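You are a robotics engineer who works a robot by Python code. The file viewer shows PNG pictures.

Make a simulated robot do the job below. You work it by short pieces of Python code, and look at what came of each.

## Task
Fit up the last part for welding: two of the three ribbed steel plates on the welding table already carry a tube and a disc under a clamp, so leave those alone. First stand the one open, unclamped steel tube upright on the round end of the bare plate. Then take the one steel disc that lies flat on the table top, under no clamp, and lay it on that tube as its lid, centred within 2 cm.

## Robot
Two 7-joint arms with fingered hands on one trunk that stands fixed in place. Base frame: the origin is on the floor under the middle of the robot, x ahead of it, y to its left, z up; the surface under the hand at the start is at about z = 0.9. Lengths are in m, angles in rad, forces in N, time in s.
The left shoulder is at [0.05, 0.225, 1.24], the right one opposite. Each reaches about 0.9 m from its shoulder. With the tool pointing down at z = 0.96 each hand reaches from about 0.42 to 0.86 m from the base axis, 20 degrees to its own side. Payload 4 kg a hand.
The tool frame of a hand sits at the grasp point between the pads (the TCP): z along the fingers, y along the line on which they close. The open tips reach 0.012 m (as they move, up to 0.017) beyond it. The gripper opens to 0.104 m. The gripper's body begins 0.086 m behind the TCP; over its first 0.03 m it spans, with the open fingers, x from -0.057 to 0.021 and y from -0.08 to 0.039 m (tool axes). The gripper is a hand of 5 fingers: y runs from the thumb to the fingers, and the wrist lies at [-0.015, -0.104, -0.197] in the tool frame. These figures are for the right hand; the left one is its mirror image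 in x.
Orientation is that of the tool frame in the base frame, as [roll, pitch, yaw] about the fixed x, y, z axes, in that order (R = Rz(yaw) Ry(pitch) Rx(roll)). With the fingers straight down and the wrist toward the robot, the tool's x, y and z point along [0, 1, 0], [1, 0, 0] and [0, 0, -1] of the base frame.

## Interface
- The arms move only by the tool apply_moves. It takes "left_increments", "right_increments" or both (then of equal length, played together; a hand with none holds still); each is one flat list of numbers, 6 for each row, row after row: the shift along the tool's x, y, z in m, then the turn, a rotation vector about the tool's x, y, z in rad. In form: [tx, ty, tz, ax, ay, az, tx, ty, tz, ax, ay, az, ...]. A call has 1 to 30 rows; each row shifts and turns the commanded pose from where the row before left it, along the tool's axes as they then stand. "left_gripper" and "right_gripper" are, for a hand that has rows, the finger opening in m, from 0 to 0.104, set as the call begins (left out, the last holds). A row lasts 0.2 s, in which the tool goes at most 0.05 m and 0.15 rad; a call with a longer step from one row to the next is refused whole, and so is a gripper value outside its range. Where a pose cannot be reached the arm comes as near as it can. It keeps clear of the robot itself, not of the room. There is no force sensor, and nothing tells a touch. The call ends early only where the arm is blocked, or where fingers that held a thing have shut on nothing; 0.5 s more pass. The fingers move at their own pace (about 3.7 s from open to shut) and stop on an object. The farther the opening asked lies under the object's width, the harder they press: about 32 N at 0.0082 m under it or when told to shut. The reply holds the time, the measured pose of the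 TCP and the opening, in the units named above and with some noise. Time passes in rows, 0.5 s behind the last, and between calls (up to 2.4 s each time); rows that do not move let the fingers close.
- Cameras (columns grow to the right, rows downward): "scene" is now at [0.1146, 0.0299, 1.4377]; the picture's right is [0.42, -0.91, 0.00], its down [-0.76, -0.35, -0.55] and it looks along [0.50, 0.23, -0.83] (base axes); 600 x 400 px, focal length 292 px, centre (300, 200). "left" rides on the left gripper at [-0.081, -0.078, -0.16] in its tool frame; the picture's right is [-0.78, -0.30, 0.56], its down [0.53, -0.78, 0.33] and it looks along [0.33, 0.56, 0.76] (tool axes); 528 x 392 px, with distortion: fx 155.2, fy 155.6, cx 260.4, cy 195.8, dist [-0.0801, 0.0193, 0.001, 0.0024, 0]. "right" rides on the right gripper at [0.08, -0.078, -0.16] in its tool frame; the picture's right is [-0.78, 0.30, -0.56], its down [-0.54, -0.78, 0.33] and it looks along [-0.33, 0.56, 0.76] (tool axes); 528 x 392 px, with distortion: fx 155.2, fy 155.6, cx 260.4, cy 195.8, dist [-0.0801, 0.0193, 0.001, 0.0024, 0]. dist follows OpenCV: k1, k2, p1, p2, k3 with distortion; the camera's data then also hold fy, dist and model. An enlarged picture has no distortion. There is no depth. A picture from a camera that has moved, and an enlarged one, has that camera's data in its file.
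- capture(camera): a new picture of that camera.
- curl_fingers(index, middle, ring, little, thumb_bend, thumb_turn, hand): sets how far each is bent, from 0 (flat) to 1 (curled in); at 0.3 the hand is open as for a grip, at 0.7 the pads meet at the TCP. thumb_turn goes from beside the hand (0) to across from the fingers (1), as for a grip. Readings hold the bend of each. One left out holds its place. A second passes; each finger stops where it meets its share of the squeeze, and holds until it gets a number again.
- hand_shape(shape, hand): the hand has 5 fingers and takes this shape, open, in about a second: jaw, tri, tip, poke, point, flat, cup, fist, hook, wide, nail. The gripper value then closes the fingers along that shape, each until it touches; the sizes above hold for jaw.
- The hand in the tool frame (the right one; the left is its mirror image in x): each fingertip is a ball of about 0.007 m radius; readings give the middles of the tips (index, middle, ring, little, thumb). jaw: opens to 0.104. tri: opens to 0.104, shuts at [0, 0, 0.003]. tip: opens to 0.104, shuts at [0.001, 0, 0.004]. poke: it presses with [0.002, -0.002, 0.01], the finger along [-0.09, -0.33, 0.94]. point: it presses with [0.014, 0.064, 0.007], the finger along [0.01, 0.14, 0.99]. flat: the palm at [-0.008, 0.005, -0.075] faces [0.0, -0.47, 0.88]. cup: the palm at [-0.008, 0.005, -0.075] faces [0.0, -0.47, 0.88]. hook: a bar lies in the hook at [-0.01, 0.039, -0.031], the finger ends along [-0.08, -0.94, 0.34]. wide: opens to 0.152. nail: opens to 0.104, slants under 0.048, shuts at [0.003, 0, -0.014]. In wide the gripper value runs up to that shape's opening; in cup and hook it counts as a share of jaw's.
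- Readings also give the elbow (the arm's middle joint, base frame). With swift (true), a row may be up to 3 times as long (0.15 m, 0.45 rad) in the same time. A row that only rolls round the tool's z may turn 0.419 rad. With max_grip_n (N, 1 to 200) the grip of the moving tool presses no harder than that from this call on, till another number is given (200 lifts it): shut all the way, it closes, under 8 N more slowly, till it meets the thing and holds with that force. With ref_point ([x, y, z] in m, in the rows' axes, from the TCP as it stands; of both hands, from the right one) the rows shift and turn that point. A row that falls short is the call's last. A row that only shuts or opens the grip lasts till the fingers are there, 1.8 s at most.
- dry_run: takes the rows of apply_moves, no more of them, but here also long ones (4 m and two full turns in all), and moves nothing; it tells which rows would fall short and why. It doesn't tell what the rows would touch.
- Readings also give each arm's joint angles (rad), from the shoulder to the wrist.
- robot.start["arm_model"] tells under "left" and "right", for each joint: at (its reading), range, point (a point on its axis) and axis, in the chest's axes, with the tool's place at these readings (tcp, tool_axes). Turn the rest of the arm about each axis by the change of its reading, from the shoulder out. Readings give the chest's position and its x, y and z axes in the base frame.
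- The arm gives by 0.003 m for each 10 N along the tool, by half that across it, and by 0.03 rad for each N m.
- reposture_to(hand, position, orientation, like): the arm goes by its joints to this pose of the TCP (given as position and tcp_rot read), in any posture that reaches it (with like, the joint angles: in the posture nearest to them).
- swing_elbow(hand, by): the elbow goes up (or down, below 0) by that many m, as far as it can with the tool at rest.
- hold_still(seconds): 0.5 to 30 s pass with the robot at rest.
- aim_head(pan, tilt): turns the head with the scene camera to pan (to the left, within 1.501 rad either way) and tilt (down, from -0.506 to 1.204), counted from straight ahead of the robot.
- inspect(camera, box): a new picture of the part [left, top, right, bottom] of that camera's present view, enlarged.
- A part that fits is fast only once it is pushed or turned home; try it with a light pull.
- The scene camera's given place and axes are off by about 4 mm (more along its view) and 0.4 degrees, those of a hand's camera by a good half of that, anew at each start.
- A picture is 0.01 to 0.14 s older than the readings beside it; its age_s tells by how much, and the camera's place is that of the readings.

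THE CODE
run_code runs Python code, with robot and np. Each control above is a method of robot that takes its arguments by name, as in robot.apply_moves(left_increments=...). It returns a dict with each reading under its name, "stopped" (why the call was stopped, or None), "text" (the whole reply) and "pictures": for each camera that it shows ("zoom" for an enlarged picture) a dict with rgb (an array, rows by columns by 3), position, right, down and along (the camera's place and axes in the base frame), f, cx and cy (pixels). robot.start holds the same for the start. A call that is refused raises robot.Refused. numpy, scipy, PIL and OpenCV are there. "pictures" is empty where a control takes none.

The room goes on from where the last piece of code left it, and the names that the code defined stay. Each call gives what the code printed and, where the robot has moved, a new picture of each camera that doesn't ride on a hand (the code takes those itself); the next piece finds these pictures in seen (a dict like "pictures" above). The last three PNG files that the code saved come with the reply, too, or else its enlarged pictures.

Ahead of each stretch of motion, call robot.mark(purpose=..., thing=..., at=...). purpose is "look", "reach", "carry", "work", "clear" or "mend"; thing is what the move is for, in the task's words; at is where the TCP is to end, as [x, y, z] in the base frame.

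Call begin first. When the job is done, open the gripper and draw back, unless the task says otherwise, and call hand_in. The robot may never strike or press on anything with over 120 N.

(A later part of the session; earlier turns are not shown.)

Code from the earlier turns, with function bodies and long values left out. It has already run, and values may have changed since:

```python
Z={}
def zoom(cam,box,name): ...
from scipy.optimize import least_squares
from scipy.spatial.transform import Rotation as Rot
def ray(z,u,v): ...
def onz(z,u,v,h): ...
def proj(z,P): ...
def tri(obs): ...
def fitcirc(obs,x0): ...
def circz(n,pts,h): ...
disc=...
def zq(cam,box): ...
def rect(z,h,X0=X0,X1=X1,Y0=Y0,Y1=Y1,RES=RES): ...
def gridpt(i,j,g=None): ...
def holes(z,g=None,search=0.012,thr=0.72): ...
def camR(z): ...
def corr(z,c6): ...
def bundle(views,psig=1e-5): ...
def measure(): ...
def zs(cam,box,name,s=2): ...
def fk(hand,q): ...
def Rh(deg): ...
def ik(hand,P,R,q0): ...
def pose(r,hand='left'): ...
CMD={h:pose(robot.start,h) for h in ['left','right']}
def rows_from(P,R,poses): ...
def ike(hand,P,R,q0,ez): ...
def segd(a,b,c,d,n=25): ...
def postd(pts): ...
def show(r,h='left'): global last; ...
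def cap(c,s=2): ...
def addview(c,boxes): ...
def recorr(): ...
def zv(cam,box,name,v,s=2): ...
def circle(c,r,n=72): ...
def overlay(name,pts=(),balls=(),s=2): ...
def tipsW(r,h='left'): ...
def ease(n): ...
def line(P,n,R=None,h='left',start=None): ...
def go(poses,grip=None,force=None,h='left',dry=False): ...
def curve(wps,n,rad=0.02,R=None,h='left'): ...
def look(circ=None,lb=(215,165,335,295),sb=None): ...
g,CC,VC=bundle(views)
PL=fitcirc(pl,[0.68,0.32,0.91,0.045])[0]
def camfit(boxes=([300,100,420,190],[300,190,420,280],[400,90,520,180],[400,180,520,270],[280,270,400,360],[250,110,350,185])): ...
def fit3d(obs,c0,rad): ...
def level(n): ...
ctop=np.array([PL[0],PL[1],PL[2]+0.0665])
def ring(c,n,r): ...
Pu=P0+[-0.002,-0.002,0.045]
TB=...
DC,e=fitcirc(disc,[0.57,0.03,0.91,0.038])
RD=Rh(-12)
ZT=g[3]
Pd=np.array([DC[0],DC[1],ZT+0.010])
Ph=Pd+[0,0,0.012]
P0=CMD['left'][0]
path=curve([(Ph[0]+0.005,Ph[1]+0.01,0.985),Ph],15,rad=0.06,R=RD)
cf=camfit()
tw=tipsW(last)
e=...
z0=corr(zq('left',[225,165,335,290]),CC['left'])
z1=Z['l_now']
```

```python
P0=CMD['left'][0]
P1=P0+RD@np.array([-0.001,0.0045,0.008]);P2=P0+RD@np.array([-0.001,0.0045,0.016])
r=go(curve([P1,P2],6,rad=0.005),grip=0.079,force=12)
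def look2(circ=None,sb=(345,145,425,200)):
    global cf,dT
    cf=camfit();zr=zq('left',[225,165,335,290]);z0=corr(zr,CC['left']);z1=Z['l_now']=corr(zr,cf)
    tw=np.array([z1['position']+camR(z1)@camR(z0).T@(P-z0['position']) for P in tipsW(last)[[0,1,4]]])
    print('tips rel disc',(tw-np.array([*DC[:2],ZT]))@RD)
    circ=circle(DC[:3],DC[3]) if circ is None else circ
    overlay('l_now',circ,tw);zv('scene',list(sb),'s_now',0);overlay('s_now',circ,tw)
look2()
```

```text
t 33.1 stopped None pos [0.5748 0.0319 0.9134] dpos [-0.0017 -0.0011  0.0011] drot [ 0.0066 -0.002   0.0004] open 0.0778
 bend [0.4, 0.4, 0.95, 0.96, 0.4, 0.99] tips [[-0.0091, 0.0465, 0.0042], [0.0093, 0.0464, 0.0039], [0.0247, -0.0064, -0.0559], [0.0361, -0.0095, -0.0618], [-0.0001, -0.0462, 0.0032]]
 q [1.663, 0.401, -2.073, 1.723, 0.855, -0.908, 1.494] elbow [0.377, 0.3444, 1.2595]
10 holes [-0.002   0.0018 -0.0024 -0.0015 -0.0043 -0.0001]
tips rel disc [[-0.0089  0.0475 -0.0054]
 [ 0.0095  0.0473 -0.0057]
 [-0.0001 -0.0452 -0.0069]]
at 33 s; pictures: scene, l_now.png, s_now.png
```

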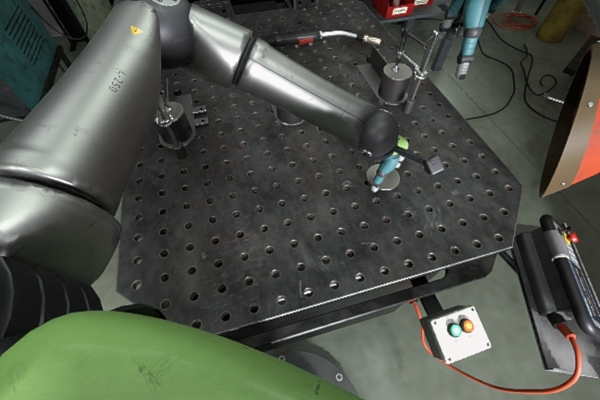

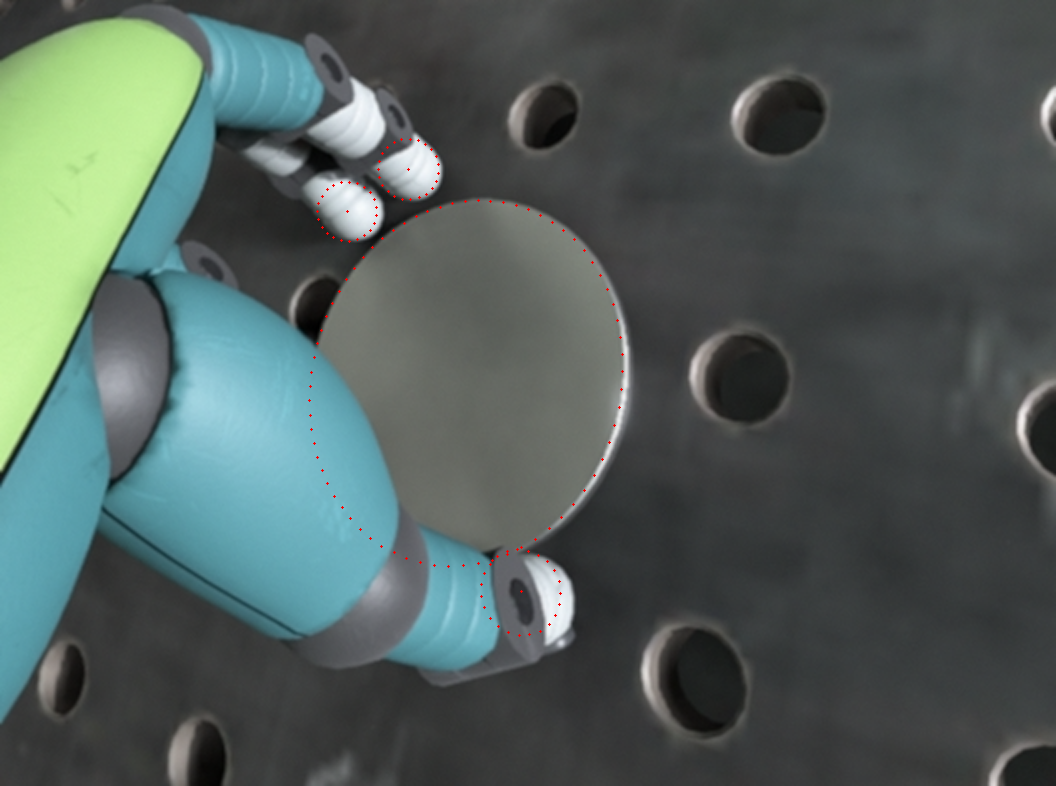

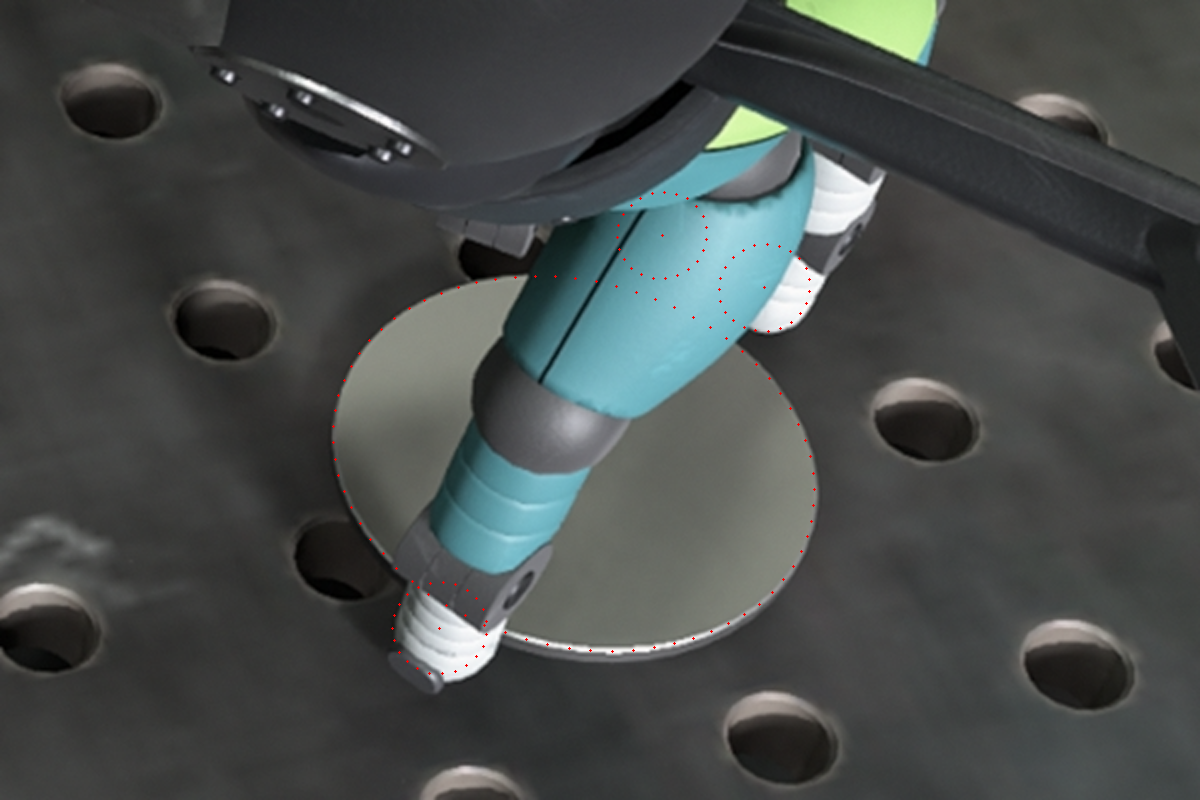

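```python
P0=CMD['left'][0]
r=go([(P0+[0,0,-0.001],RD),(P0+[0,0,-0.002],RD),(P0+[0,0,-0.003],RD),(P0+[0,0,-0.003],RD)],grip=0.067,force=12)
look2()
```

```text
t 34.3 stopped None pos [0.5761 0.0315 0.9122] dpos [-0.0004 -0.0015  0.0029] drot [-0.0026 -0.004   0.0024] open 0.0662
 bend [0.44, 0.44, 0.95, 0.96, 0.45, 0.99] tips [[-0.0094, 0.0405, 0.004], [0.0089, 0.0414, 0.0045], [0.0245, -0.0075, -0.0547], [0.0375, -0.0075, -0.0621], [-0.0008, -0.0426, 0.0037]]
 q [1.658, 0.403, -2.072, 1.721, 0.843, -0.906, 1.499] elbow [0.3758, 0.3453, 1.2599]
10 holes [-0.0019  0.0012 -0.0018 -0.0011 -0.0028  0.0003]
tips rel disc [[-0.01    0.0435 -0.0044]
 [ 0.0083  0.0444 -0.0038]
 [-0.0013 -0.0396 -0.0044]]
at 34 s; pictures: scene, l_now.png, s_now.png
```

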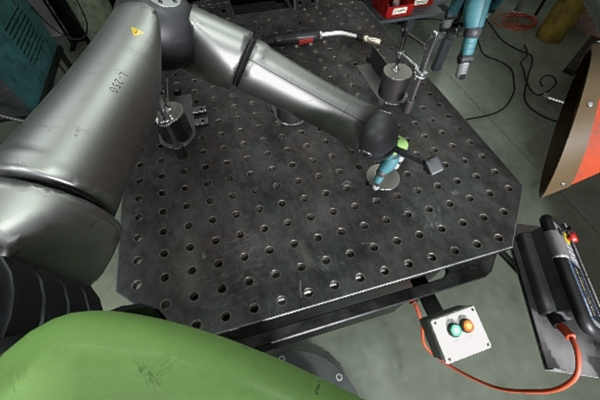

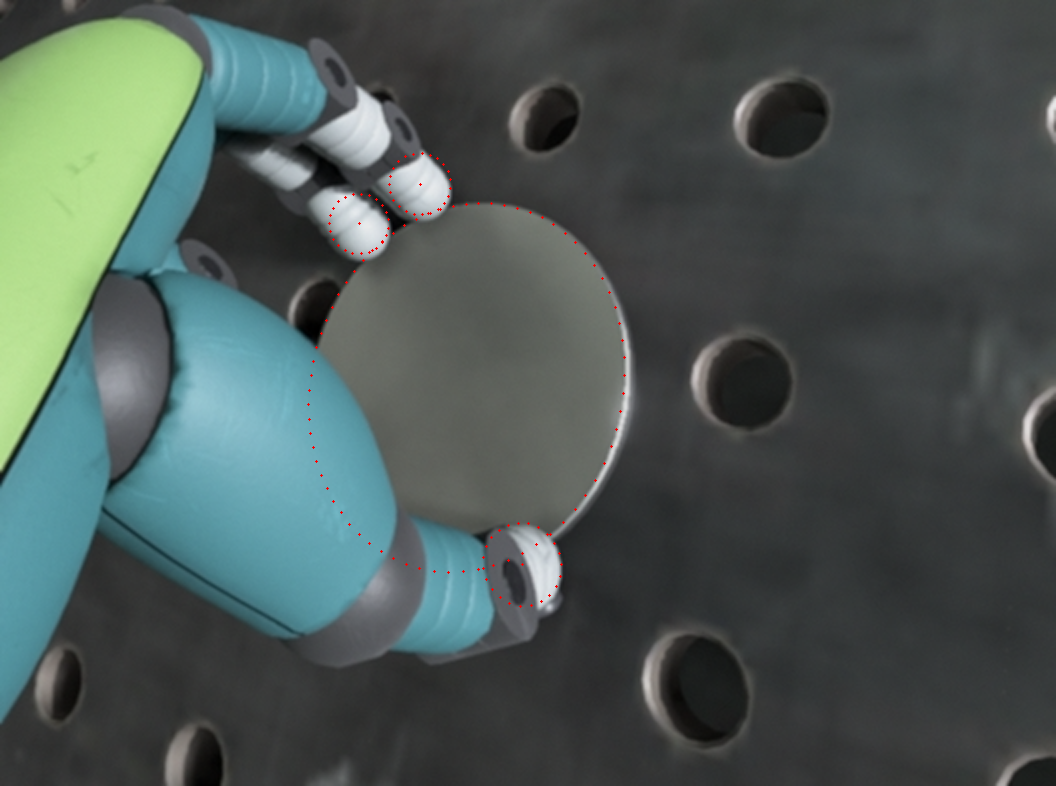

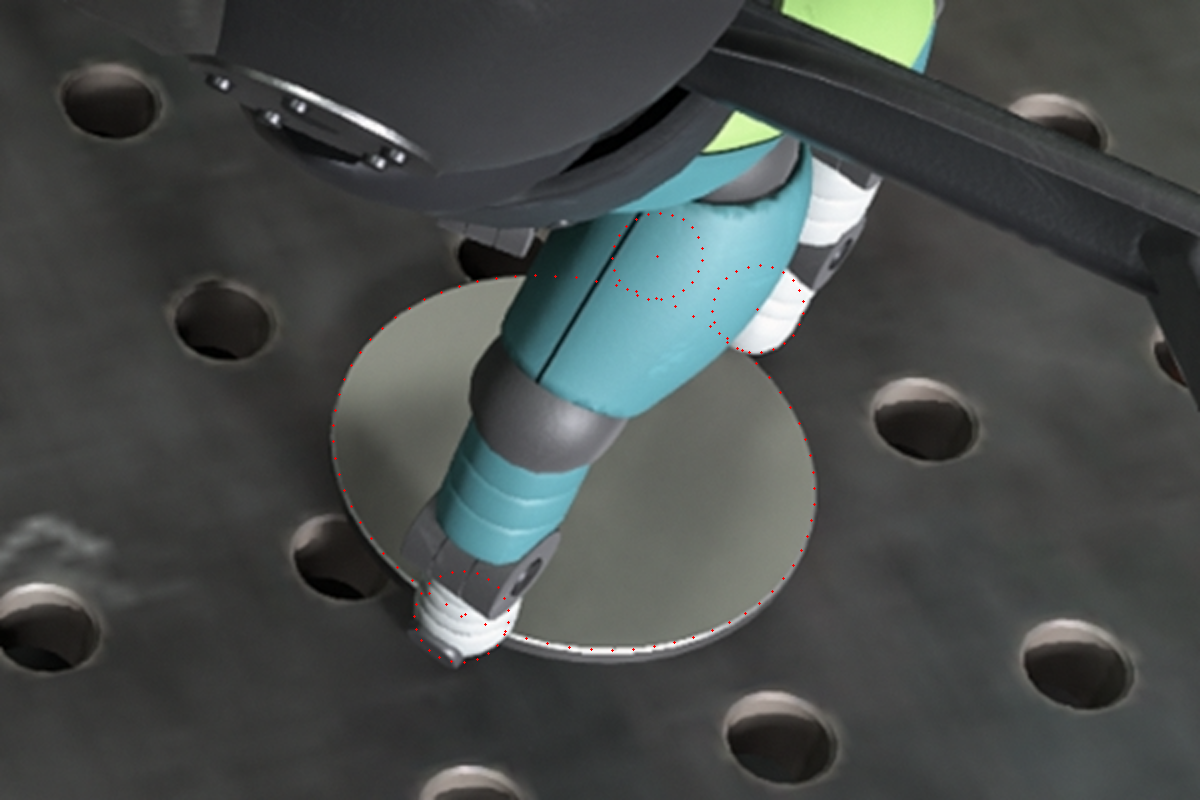

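```python
def zl_(box,name,s=2):
    Z[name]=corr(zq('left',box),cf);overlay(name,[],[],s)
zl_([250,235,305,280],'l_th');zl_([240,180,285,220],'l_fi')
zv('scene',[360,160,411,194],'s_now',0)
```

```text
at 34 s; pictures: l_th.png, l_fi.png, s_now.png
```

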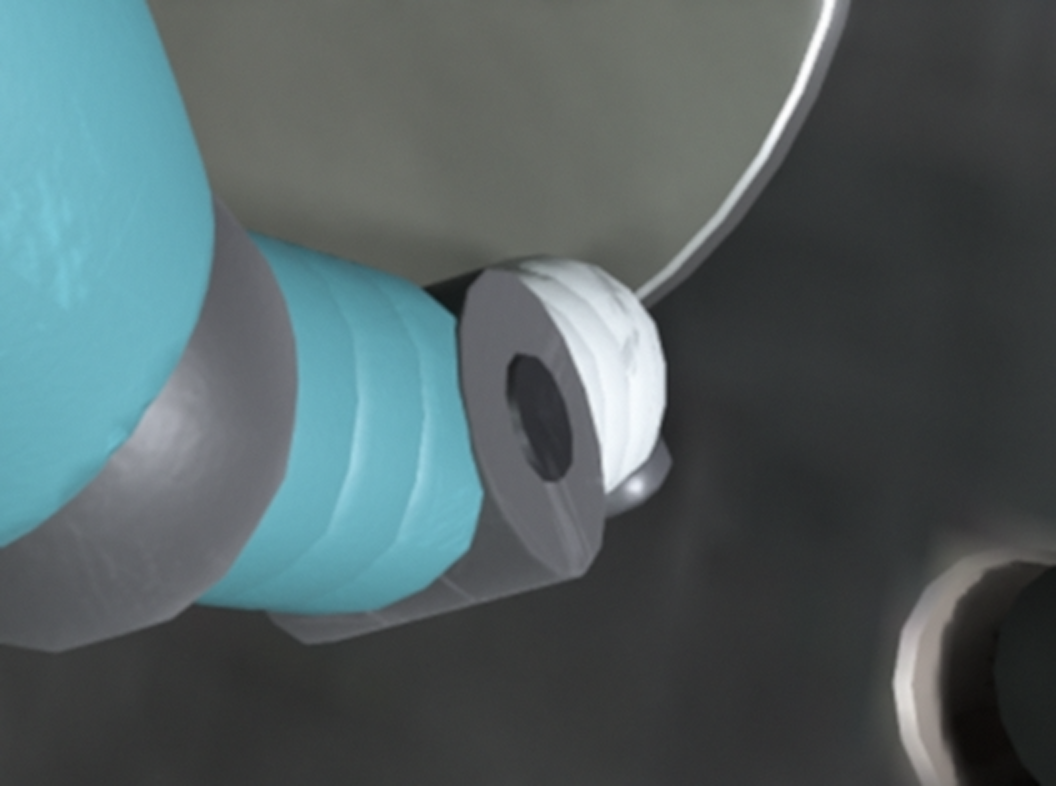

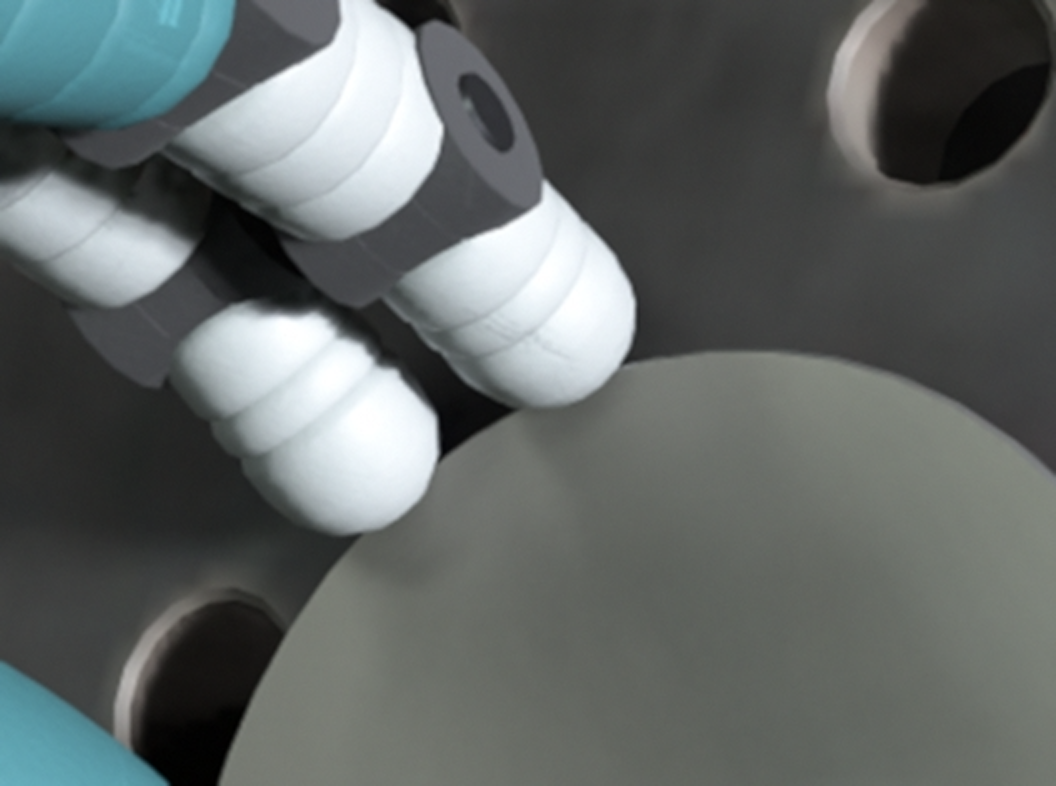

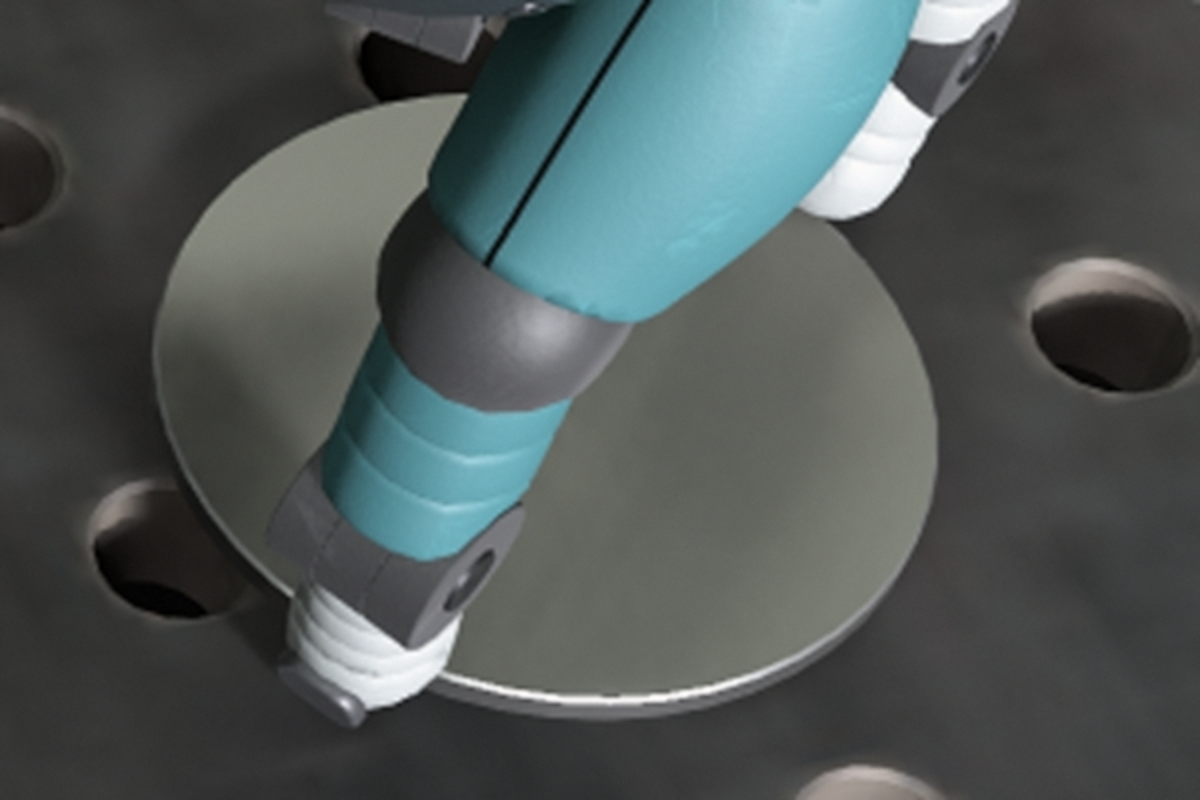

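```python
def ball(obs,P0):
    def res(x):
        out=[]
        for n_,pts in obs.items():
            for u,v_ in pts:
                o,d=ray(Z[n_],u/2,v_/2);out.append(np.linalg.norm(np.cross(x[:3]-o,d))-x[3])
        return out
    s=least_squares(res,[*P0,0.007],x_scale=0.001);return RD.T@(s.x[:3]-np.array([*DC[:2],ZT])),s.x[3],np.abs(s.fun).max()
tw=tipsW(last)
print('thumb',ball({'l_th':[(545,255),(595,266),(635,295),(660,340),(667,390),(657,440),(630,478)],'s_now':[(287,635),(380,709),(415,697),(440,675),(455,643)]},tw[4]))
print('index',ball({'l_fi':[(470,385),(510,406),(555,408),(600,388),(628,355),(636,310),(622,265)],'s_now':[(801,206),(820,217),(845,220),(875,210),(900,187),(912,160)]},tw[0]))
print('top',fitcirc({'s_now':[(160/2,350/2),(190/2,235/2),(300/2,135/2),(440/2,93/2),(890/2,290/2),(938/2,440/2),(880/2,590/2),(750/2,671/2),(600/2,692/2),(215/2,510/2)],'l_fi':[(220/2,780/2),(290/2,622/2),(480/2,433/2),(750/2,350/2),(900/2,376/2),(1020/2,450/2)],'l_th':[(822/2,5/2),(765/2,140/2),(660/2,272/2)]},DC))
for h in [ZT]: print('bottom',circz('s_now',[(460/2,702/2),(600/2,719/2),(700/2,710/2),(800/2,672/2),(860/2,625/2)],h))
for u,v_ in [(600,692),(600,702),(600,719)]:
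    o,d=ray(Z['s_now'],u/2,v_/2)
    for rr in (0.0375,0.038):
        s=least_squares(lambda t:np.hypot(*(o+d*t[0]-DC[:3])[:2])-rr,[0.6]);print(v_,rr,(o+d*s.x[0])[2]-ZT)
```

```text
thumb (array([-0.0017, -0.0406, -0.0082]), np.float64(0.00769860090169003), np.float64(0.00017630828315706726))
index (array([-0.0109,  0.0388, -0.0087]), np.float64(0.006617223639915047), np.float64(0.0002011561617723534))
top (array([0.5719, 0.0347, 0.9096, 0.0375]), np.float64(0.0006))
bottom (array([0.572 , 0.035 , 0.0381]), np.float64(0.0002))
692 0.0375 0.0035776968589461555
692 0.038 0.004265487241500776
702 0.0375 0.0019605305798263695
702 0.038 0.0026537658213517945
719 0.0375 -0.0008171084334551715
719 0.038 -0.00011419324653028085
at 34 s; pictures: none, as the robot has not moved
```

```python
BX=[[l,t,l+120,t+90] for l in (240,320,400) for t in (60,120,180,240,300)]
def camfit(boxes=BX):
    zl=[zq('left',list(b)) for b in boxes];h=np.vstack([holes(z,g,search=0.009) for z in zl])
    def res(d6,full=False):
        q=corr(zl[0],CC['left']+d6);d=h[:,2:5]@camR(q).T
        P=q['position']+d*((g[3]-q['position'][2])/d[:,2])[:,None]
        e=(P-gridpt(h[:,0],h[:,1],g))[:,:2].ravel()/0.0003
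        if full: return np.median(np.abs(e))*0.3
        return np.r_[np.sign(e)*np.sqrt(np.log1p(e*e)),d6/np.array([.004]*3+[.015]*3)]
    s=least_squares(res,np.zeros(6),x_scale=0.001);print(len(h),'holes',s.x,'med mm',round(res(s.x,True),3));return CC['left']+s.x
cf=camfit()
zl_([250,235,305,280],'l_th');zl_([240,180,285,220],'l_fi')
print('thumb',ball({'l_th':[(545,255),(595,266),(635,295),(660,340),(667,390),(657,440),(630,478)],'s_now':[(287,635),(380,709),(415,697),(440,675),(455,643)]},tw[4]))
print('index',ball({'l_fi':[(470,385),(510,406),(555,408),(600,388),(628,355),(636,310),(622,265)],'s_now':[(801,206),(820,217),(845,220),(875,210),(900,187),(912,160)]},tw[0]))
print('top',fitcirc({'s_now':[(160/2,350/2),(190/2,235/2),(300/2,135/2),(440/2,93/2),(890/2,290/2),(938/2,440/2),(880/2,590/2),(750/2,671/2),(600/2,692/2),(215/2,510/2)],'l_fi':[(220/2,780/2),(290/2,622/2),(480/2,433/2),(750/2,350/2),(900/2,376/2),(1020/2,450/2)],'l_th':[(822/2,5/2),(765/2,140/2),(660/2,272/2)]},DC))
look2()
```

```text
31 holes [-0.0029  0.0014 -0.0021 -0.0012  0.0009  0.0008] med mm 0.082
thumb (array([-0.0017, -0.0409, -0.009 ]), np.float64(0.007671201339396205), np.float64(0.00012509348763477604))
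index (array([-0.011 ,  0.0381, -0.0095]), np.float64(0.006623134187057917), np.float64(0.00012250965781585976))
top (array([0.5718, 0.0348, 0.91  , 0.0374]), np.float64(0.0004))
31 holes [-0.0029  0.0014 -0.0021 -0.0012  0.0009  0.0008] med mm 0.094
tips rel disc [[-0.0097  0.0433 -0.0046]
 [ 0.0085  0.0443 -0.0041]
 [-0.0009 -0.0398 -0.0048]]
at 34 s; pictures: l_fi.png, l_now.png, s_now.png
```

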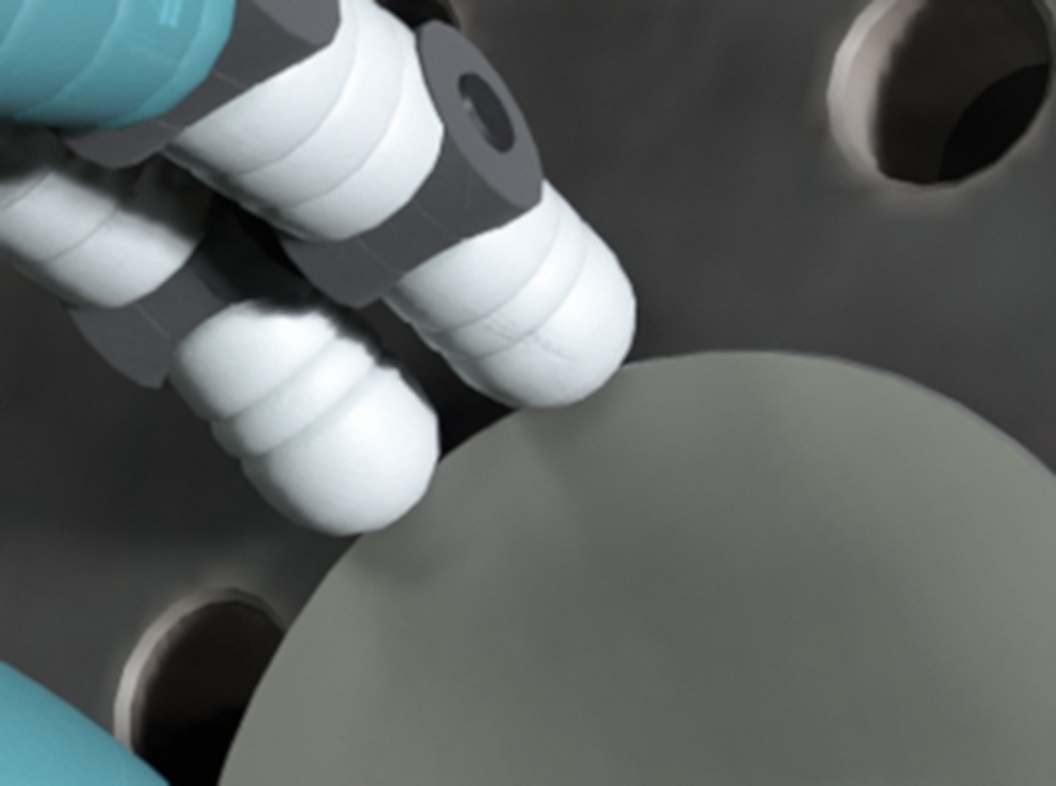

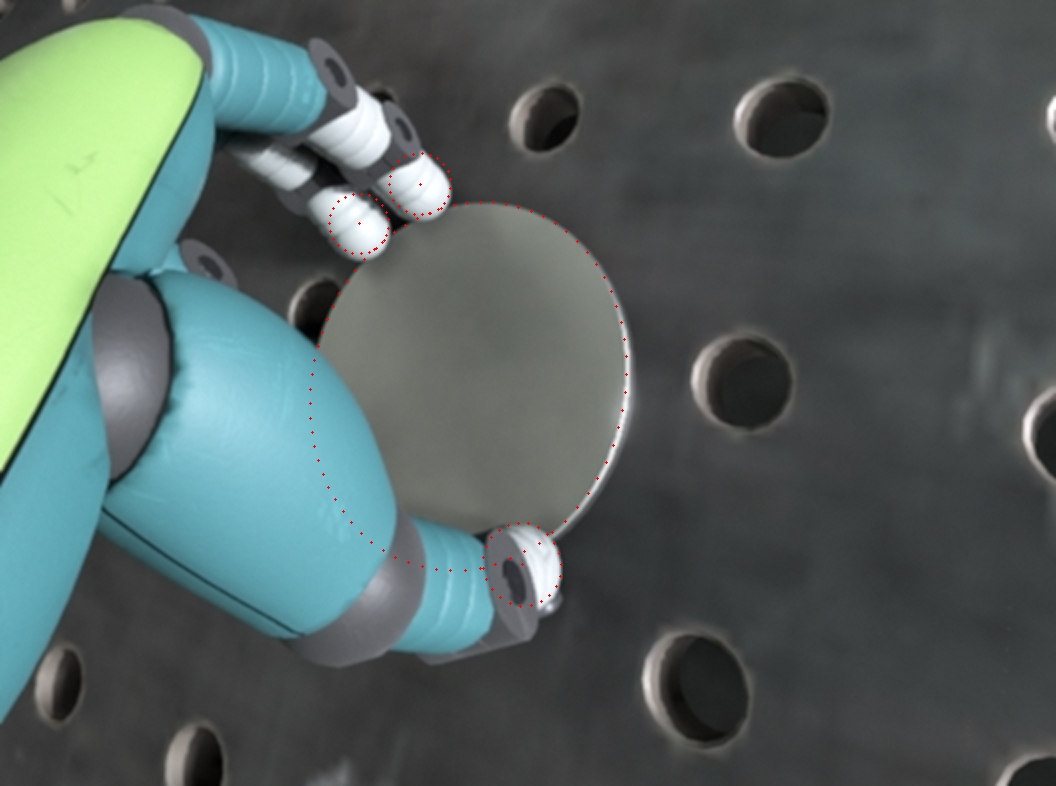

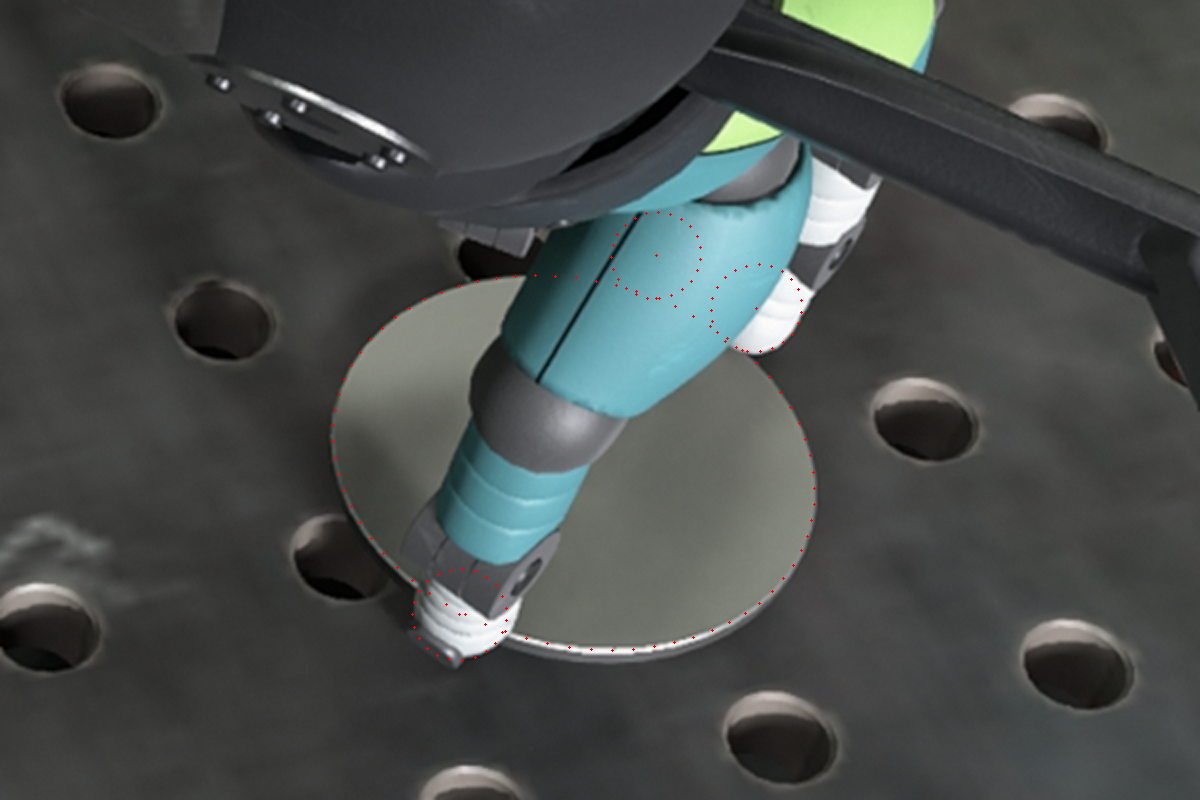

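```python
DC=np.array([0.5719,0.0349,ZT+0.004,0.0375])
RD2=RD@Rot.from_rotvec([np.radians(1.3),0,0]).as_matrix()
P0=CMD['left'][0];P1=P0+RD@np.array([0.0018,0.0005,0])
robot.mark(purpose='mend',thing='steel disc',at=(P1+[0,0,-0.0035]).tolist())
r=go([(P0+[0,0,0.0005],RD),((P0+P1)/2+[0,0,0.0005],RD2),(P1,RD2),(P1+[0,0,-0.002],RD2),(P1+[0,0,-0.0035],RD2)],grip=0.081)
def look3():
    global cf
    cf=camfit();zl_([250,235,305,280],'l_th');zl_([240,180,285,220],'l_fi');zv('scene',[360,162,411,196],'s_now',0)
look3()
```

```text
t 36.0 stopped None pos [0.578  0.0327 0.9119] dpos [ 0.0006 -0.0019  0.0061] drot [-0.0201  0.0021  0.0043] open 0.0808
 bend [0.38, 0.38, 0.95, 0.96, 0.39, 0.99] tips [[-0.0093, 0.0472, 0.0034], [0.0073, 0.0482, 0.0042], [0.0245, -0.0075, -0.0547], [0.0375, -0.0075, -0.0621], [-0.0001, -0.0485, 0.0036]]
 q [1.669, 0.396, -2.086, 1.714, 0.853, -0.897, 1.497] elbow [0.3783, 0.3459, 1.2617]
31 holes [-0.0015  0.0025 -0.0021 -0.0002 -0.0007 -0.0003] med mm 0.077
at 36 s; pictures: scene, l_th.png, l_fi.png, s_now.png
```

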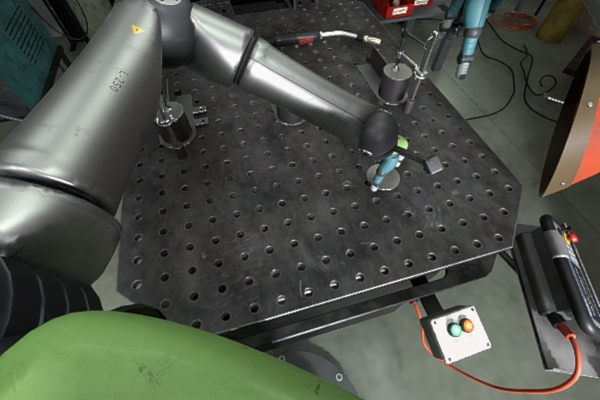

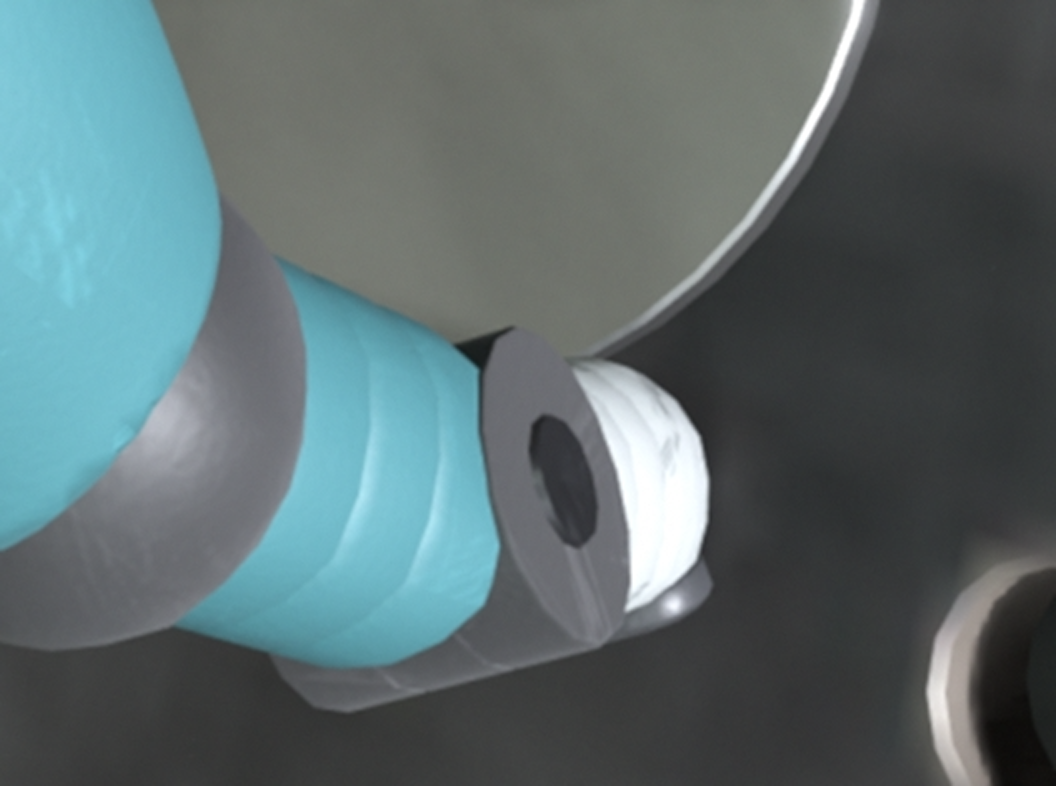

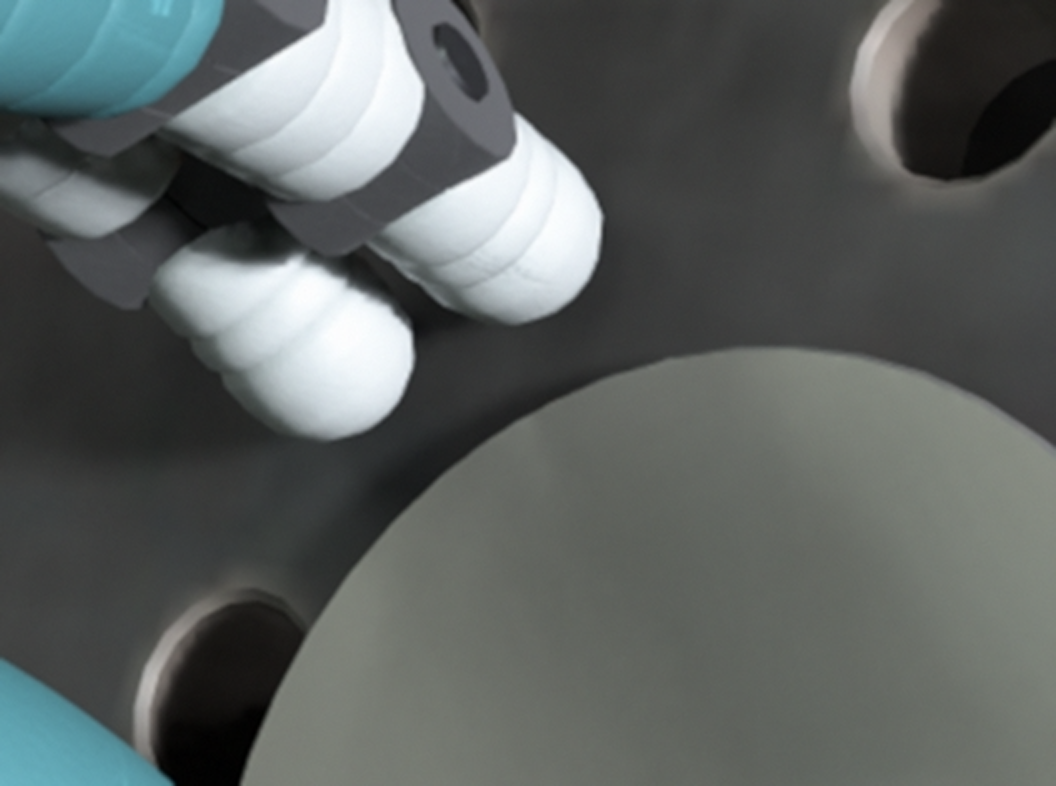

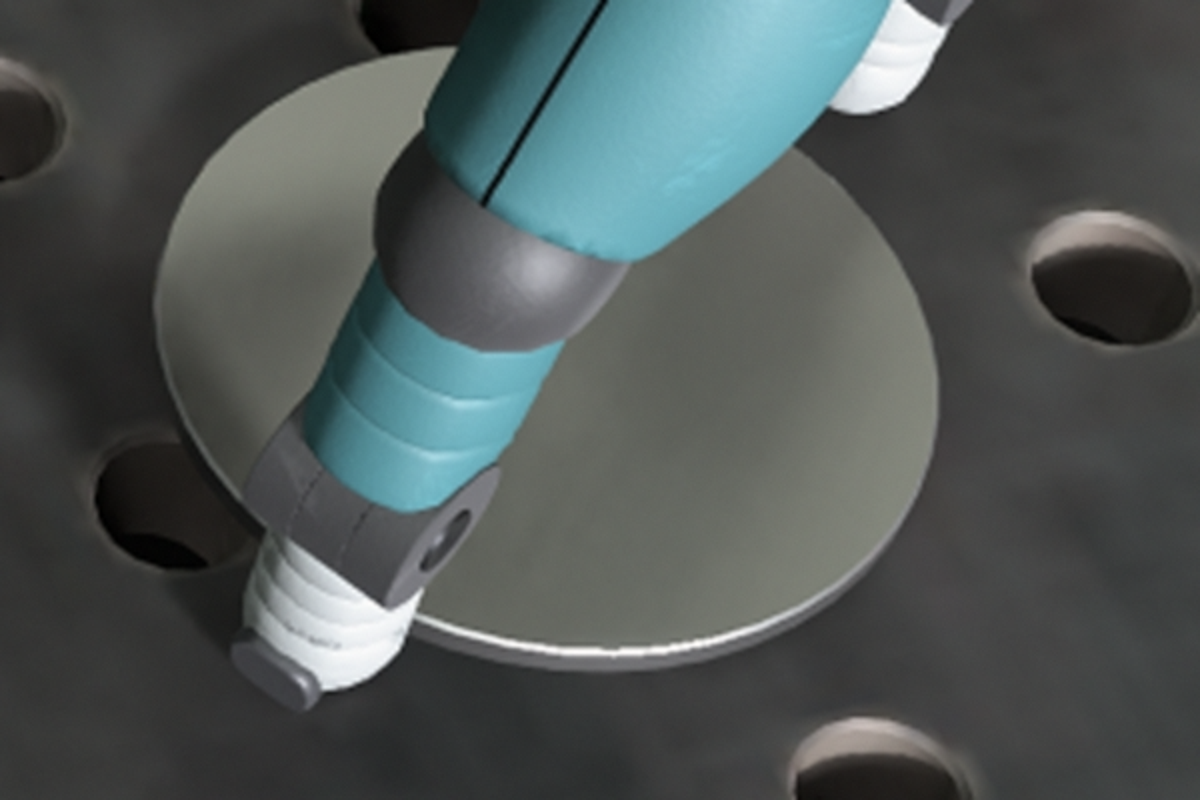

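```python
tw=tipsW(last)
print('thumb',ball({'l_th':[(595,359),(640,370),(680,402),(702,440),(710,490),(702,545),(675,582)],'s_now':[(243,612),(335,692),(368,680),(395,657),(410,627)]},tw[4]))
print('index',ball({'l_fi':[(440,303),(478,321),(520,324),(565,305),(596,267),(603,222),(590,182)],'s_now':[(832,109),(860,115),(890,107),(915,87),(930,60)]},tw[0]))
for a,b in [((713,583),(304,711)),((702,558),(320,690))]:
    P,e=tri([('l_th',a[0]/2,a[1]/2),('s_now',b[0]/2,b[1]/2)]);print('nail',RD.T@(P-np.array([*DC[:2],ZT])),e)
zs('right',[218,255,262,292],'r_thumb');zs('right',[250,165,300,210],'r_fing');zs('scene',[448,58,481,84],'s_rthumb');
```

```text
thumb (array([ 0.0001, -0.046 , -0.0086]), np.float64(0.007576841977254305), np.float64(0.0001973987650562498))
index (array([-0.0084,  0.0488, -0.0071]), np.float64(0.006859615848820434), np.float64(0.00010095871364375602))
nail [-0.0028 -0.0532 -0.0027] [np.float64(0.0001), np.float64(0.0001)]
nail [-0.0034 -0.0518 -0.0048] [np.float64(0.0003), np.float64(0.0003)]
at 36 s; pictures: r_thumb.png, r_fing.png, s_rthumb.png
```

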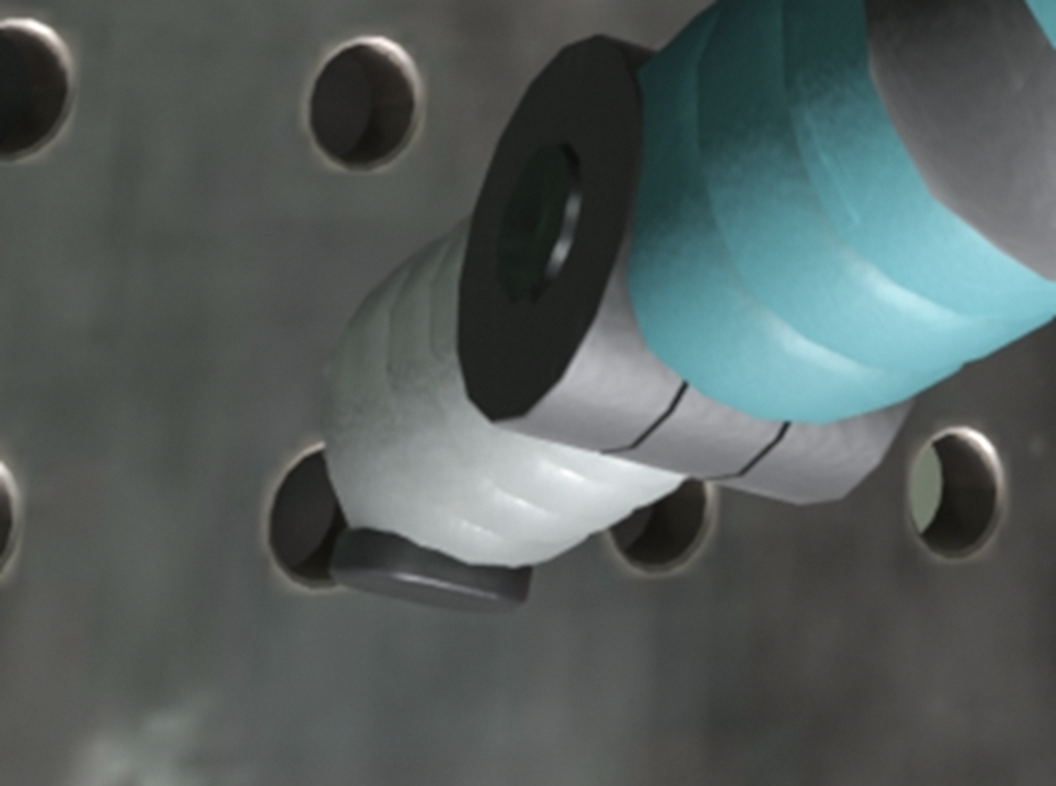

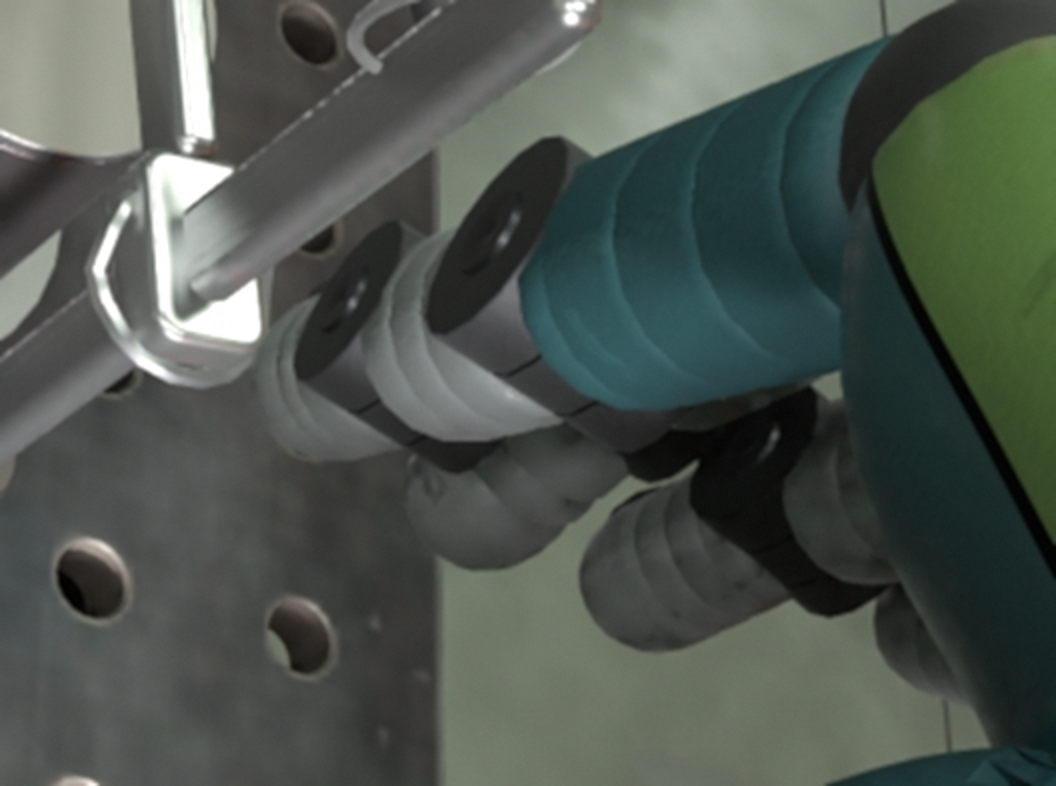

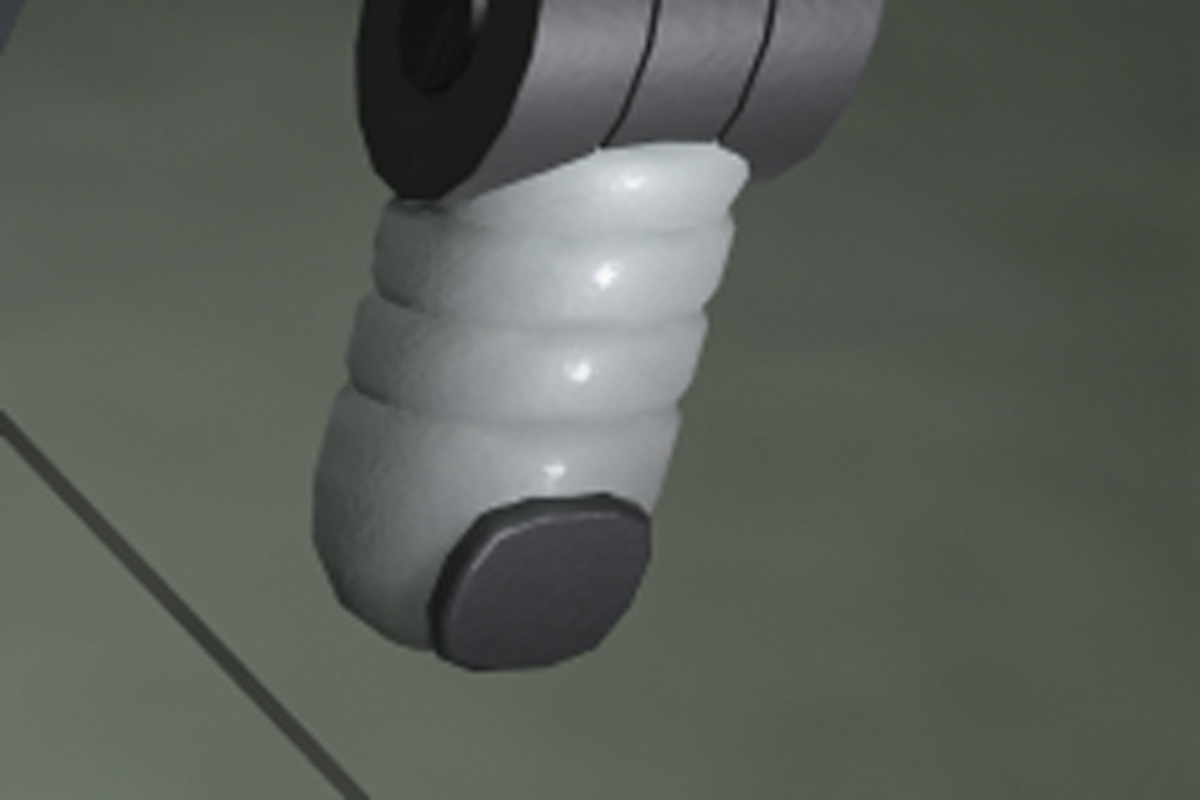

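```python
RD3=RD@Rot.from_rotvec([np.radians(-0.4),0,0]).as_matrix()
P0=CMD['left'][0];P1=P0+RD@np.array([0,-0.002,0])
r=go([((P0+P1)/2,RD),(P1,RD3)])
r=go([(P1,RD3)],grip=0.069,force=12)
look3()
```

```text
t 36.9 stopped None pos [0.5772 0.0338 0.9121] dpos [ 0.0018 -0.0013  0.0063] drot [-0.0096 -0.0021  0.0063] open 0.081
 bend [0.38, 0.37, 0.95, 0.96, 0.4, 0.98] tips [[-0.0093, 0.0472, 0.0034], [0.0073, 0.0482, 0.0042], [0.0245, -0.0075, -0.0547], [0.0375, -0.0075, -0.0621], [-0.0001, -0.0485, 0.0036]]
 q [1.662, 0.408, -2.084, 1.73, 0.819, -0.897, 1.518] elbow [0.3774, 0.3476, 1.2599]
t 38.4 stopped None pos [0.5765 0.0335 0.9118] dpos [ 0.0011 -0.0016  0.006 ] drot [ 0.0014 -0.005   0.0073] open 0.0687
 bend [0.45, 0.42, 0.98, 0.99, 0.44, 0.99] tips [[-0.0087, 0.04, 0.004], [0.008, 0.0435, 0.0032], [0.0255, -0.0067, -0.0592], [0.0362, -0.0067, -0.0652], [0.0001, -0.0428, 0.0037]]
 q [1.663, 0.408, -2.084, 1.73, 0.833, -0.895, 1.51] elbow [0.3795, 0.3504, 1.2602]
32 holes [-0.0024  0.0023 -0.002  -0.0003 -0.0012  0.0008] med mm 0.075
at 38 s; pictures: scene, l_th.png, l_fi.png, s_now.png
```

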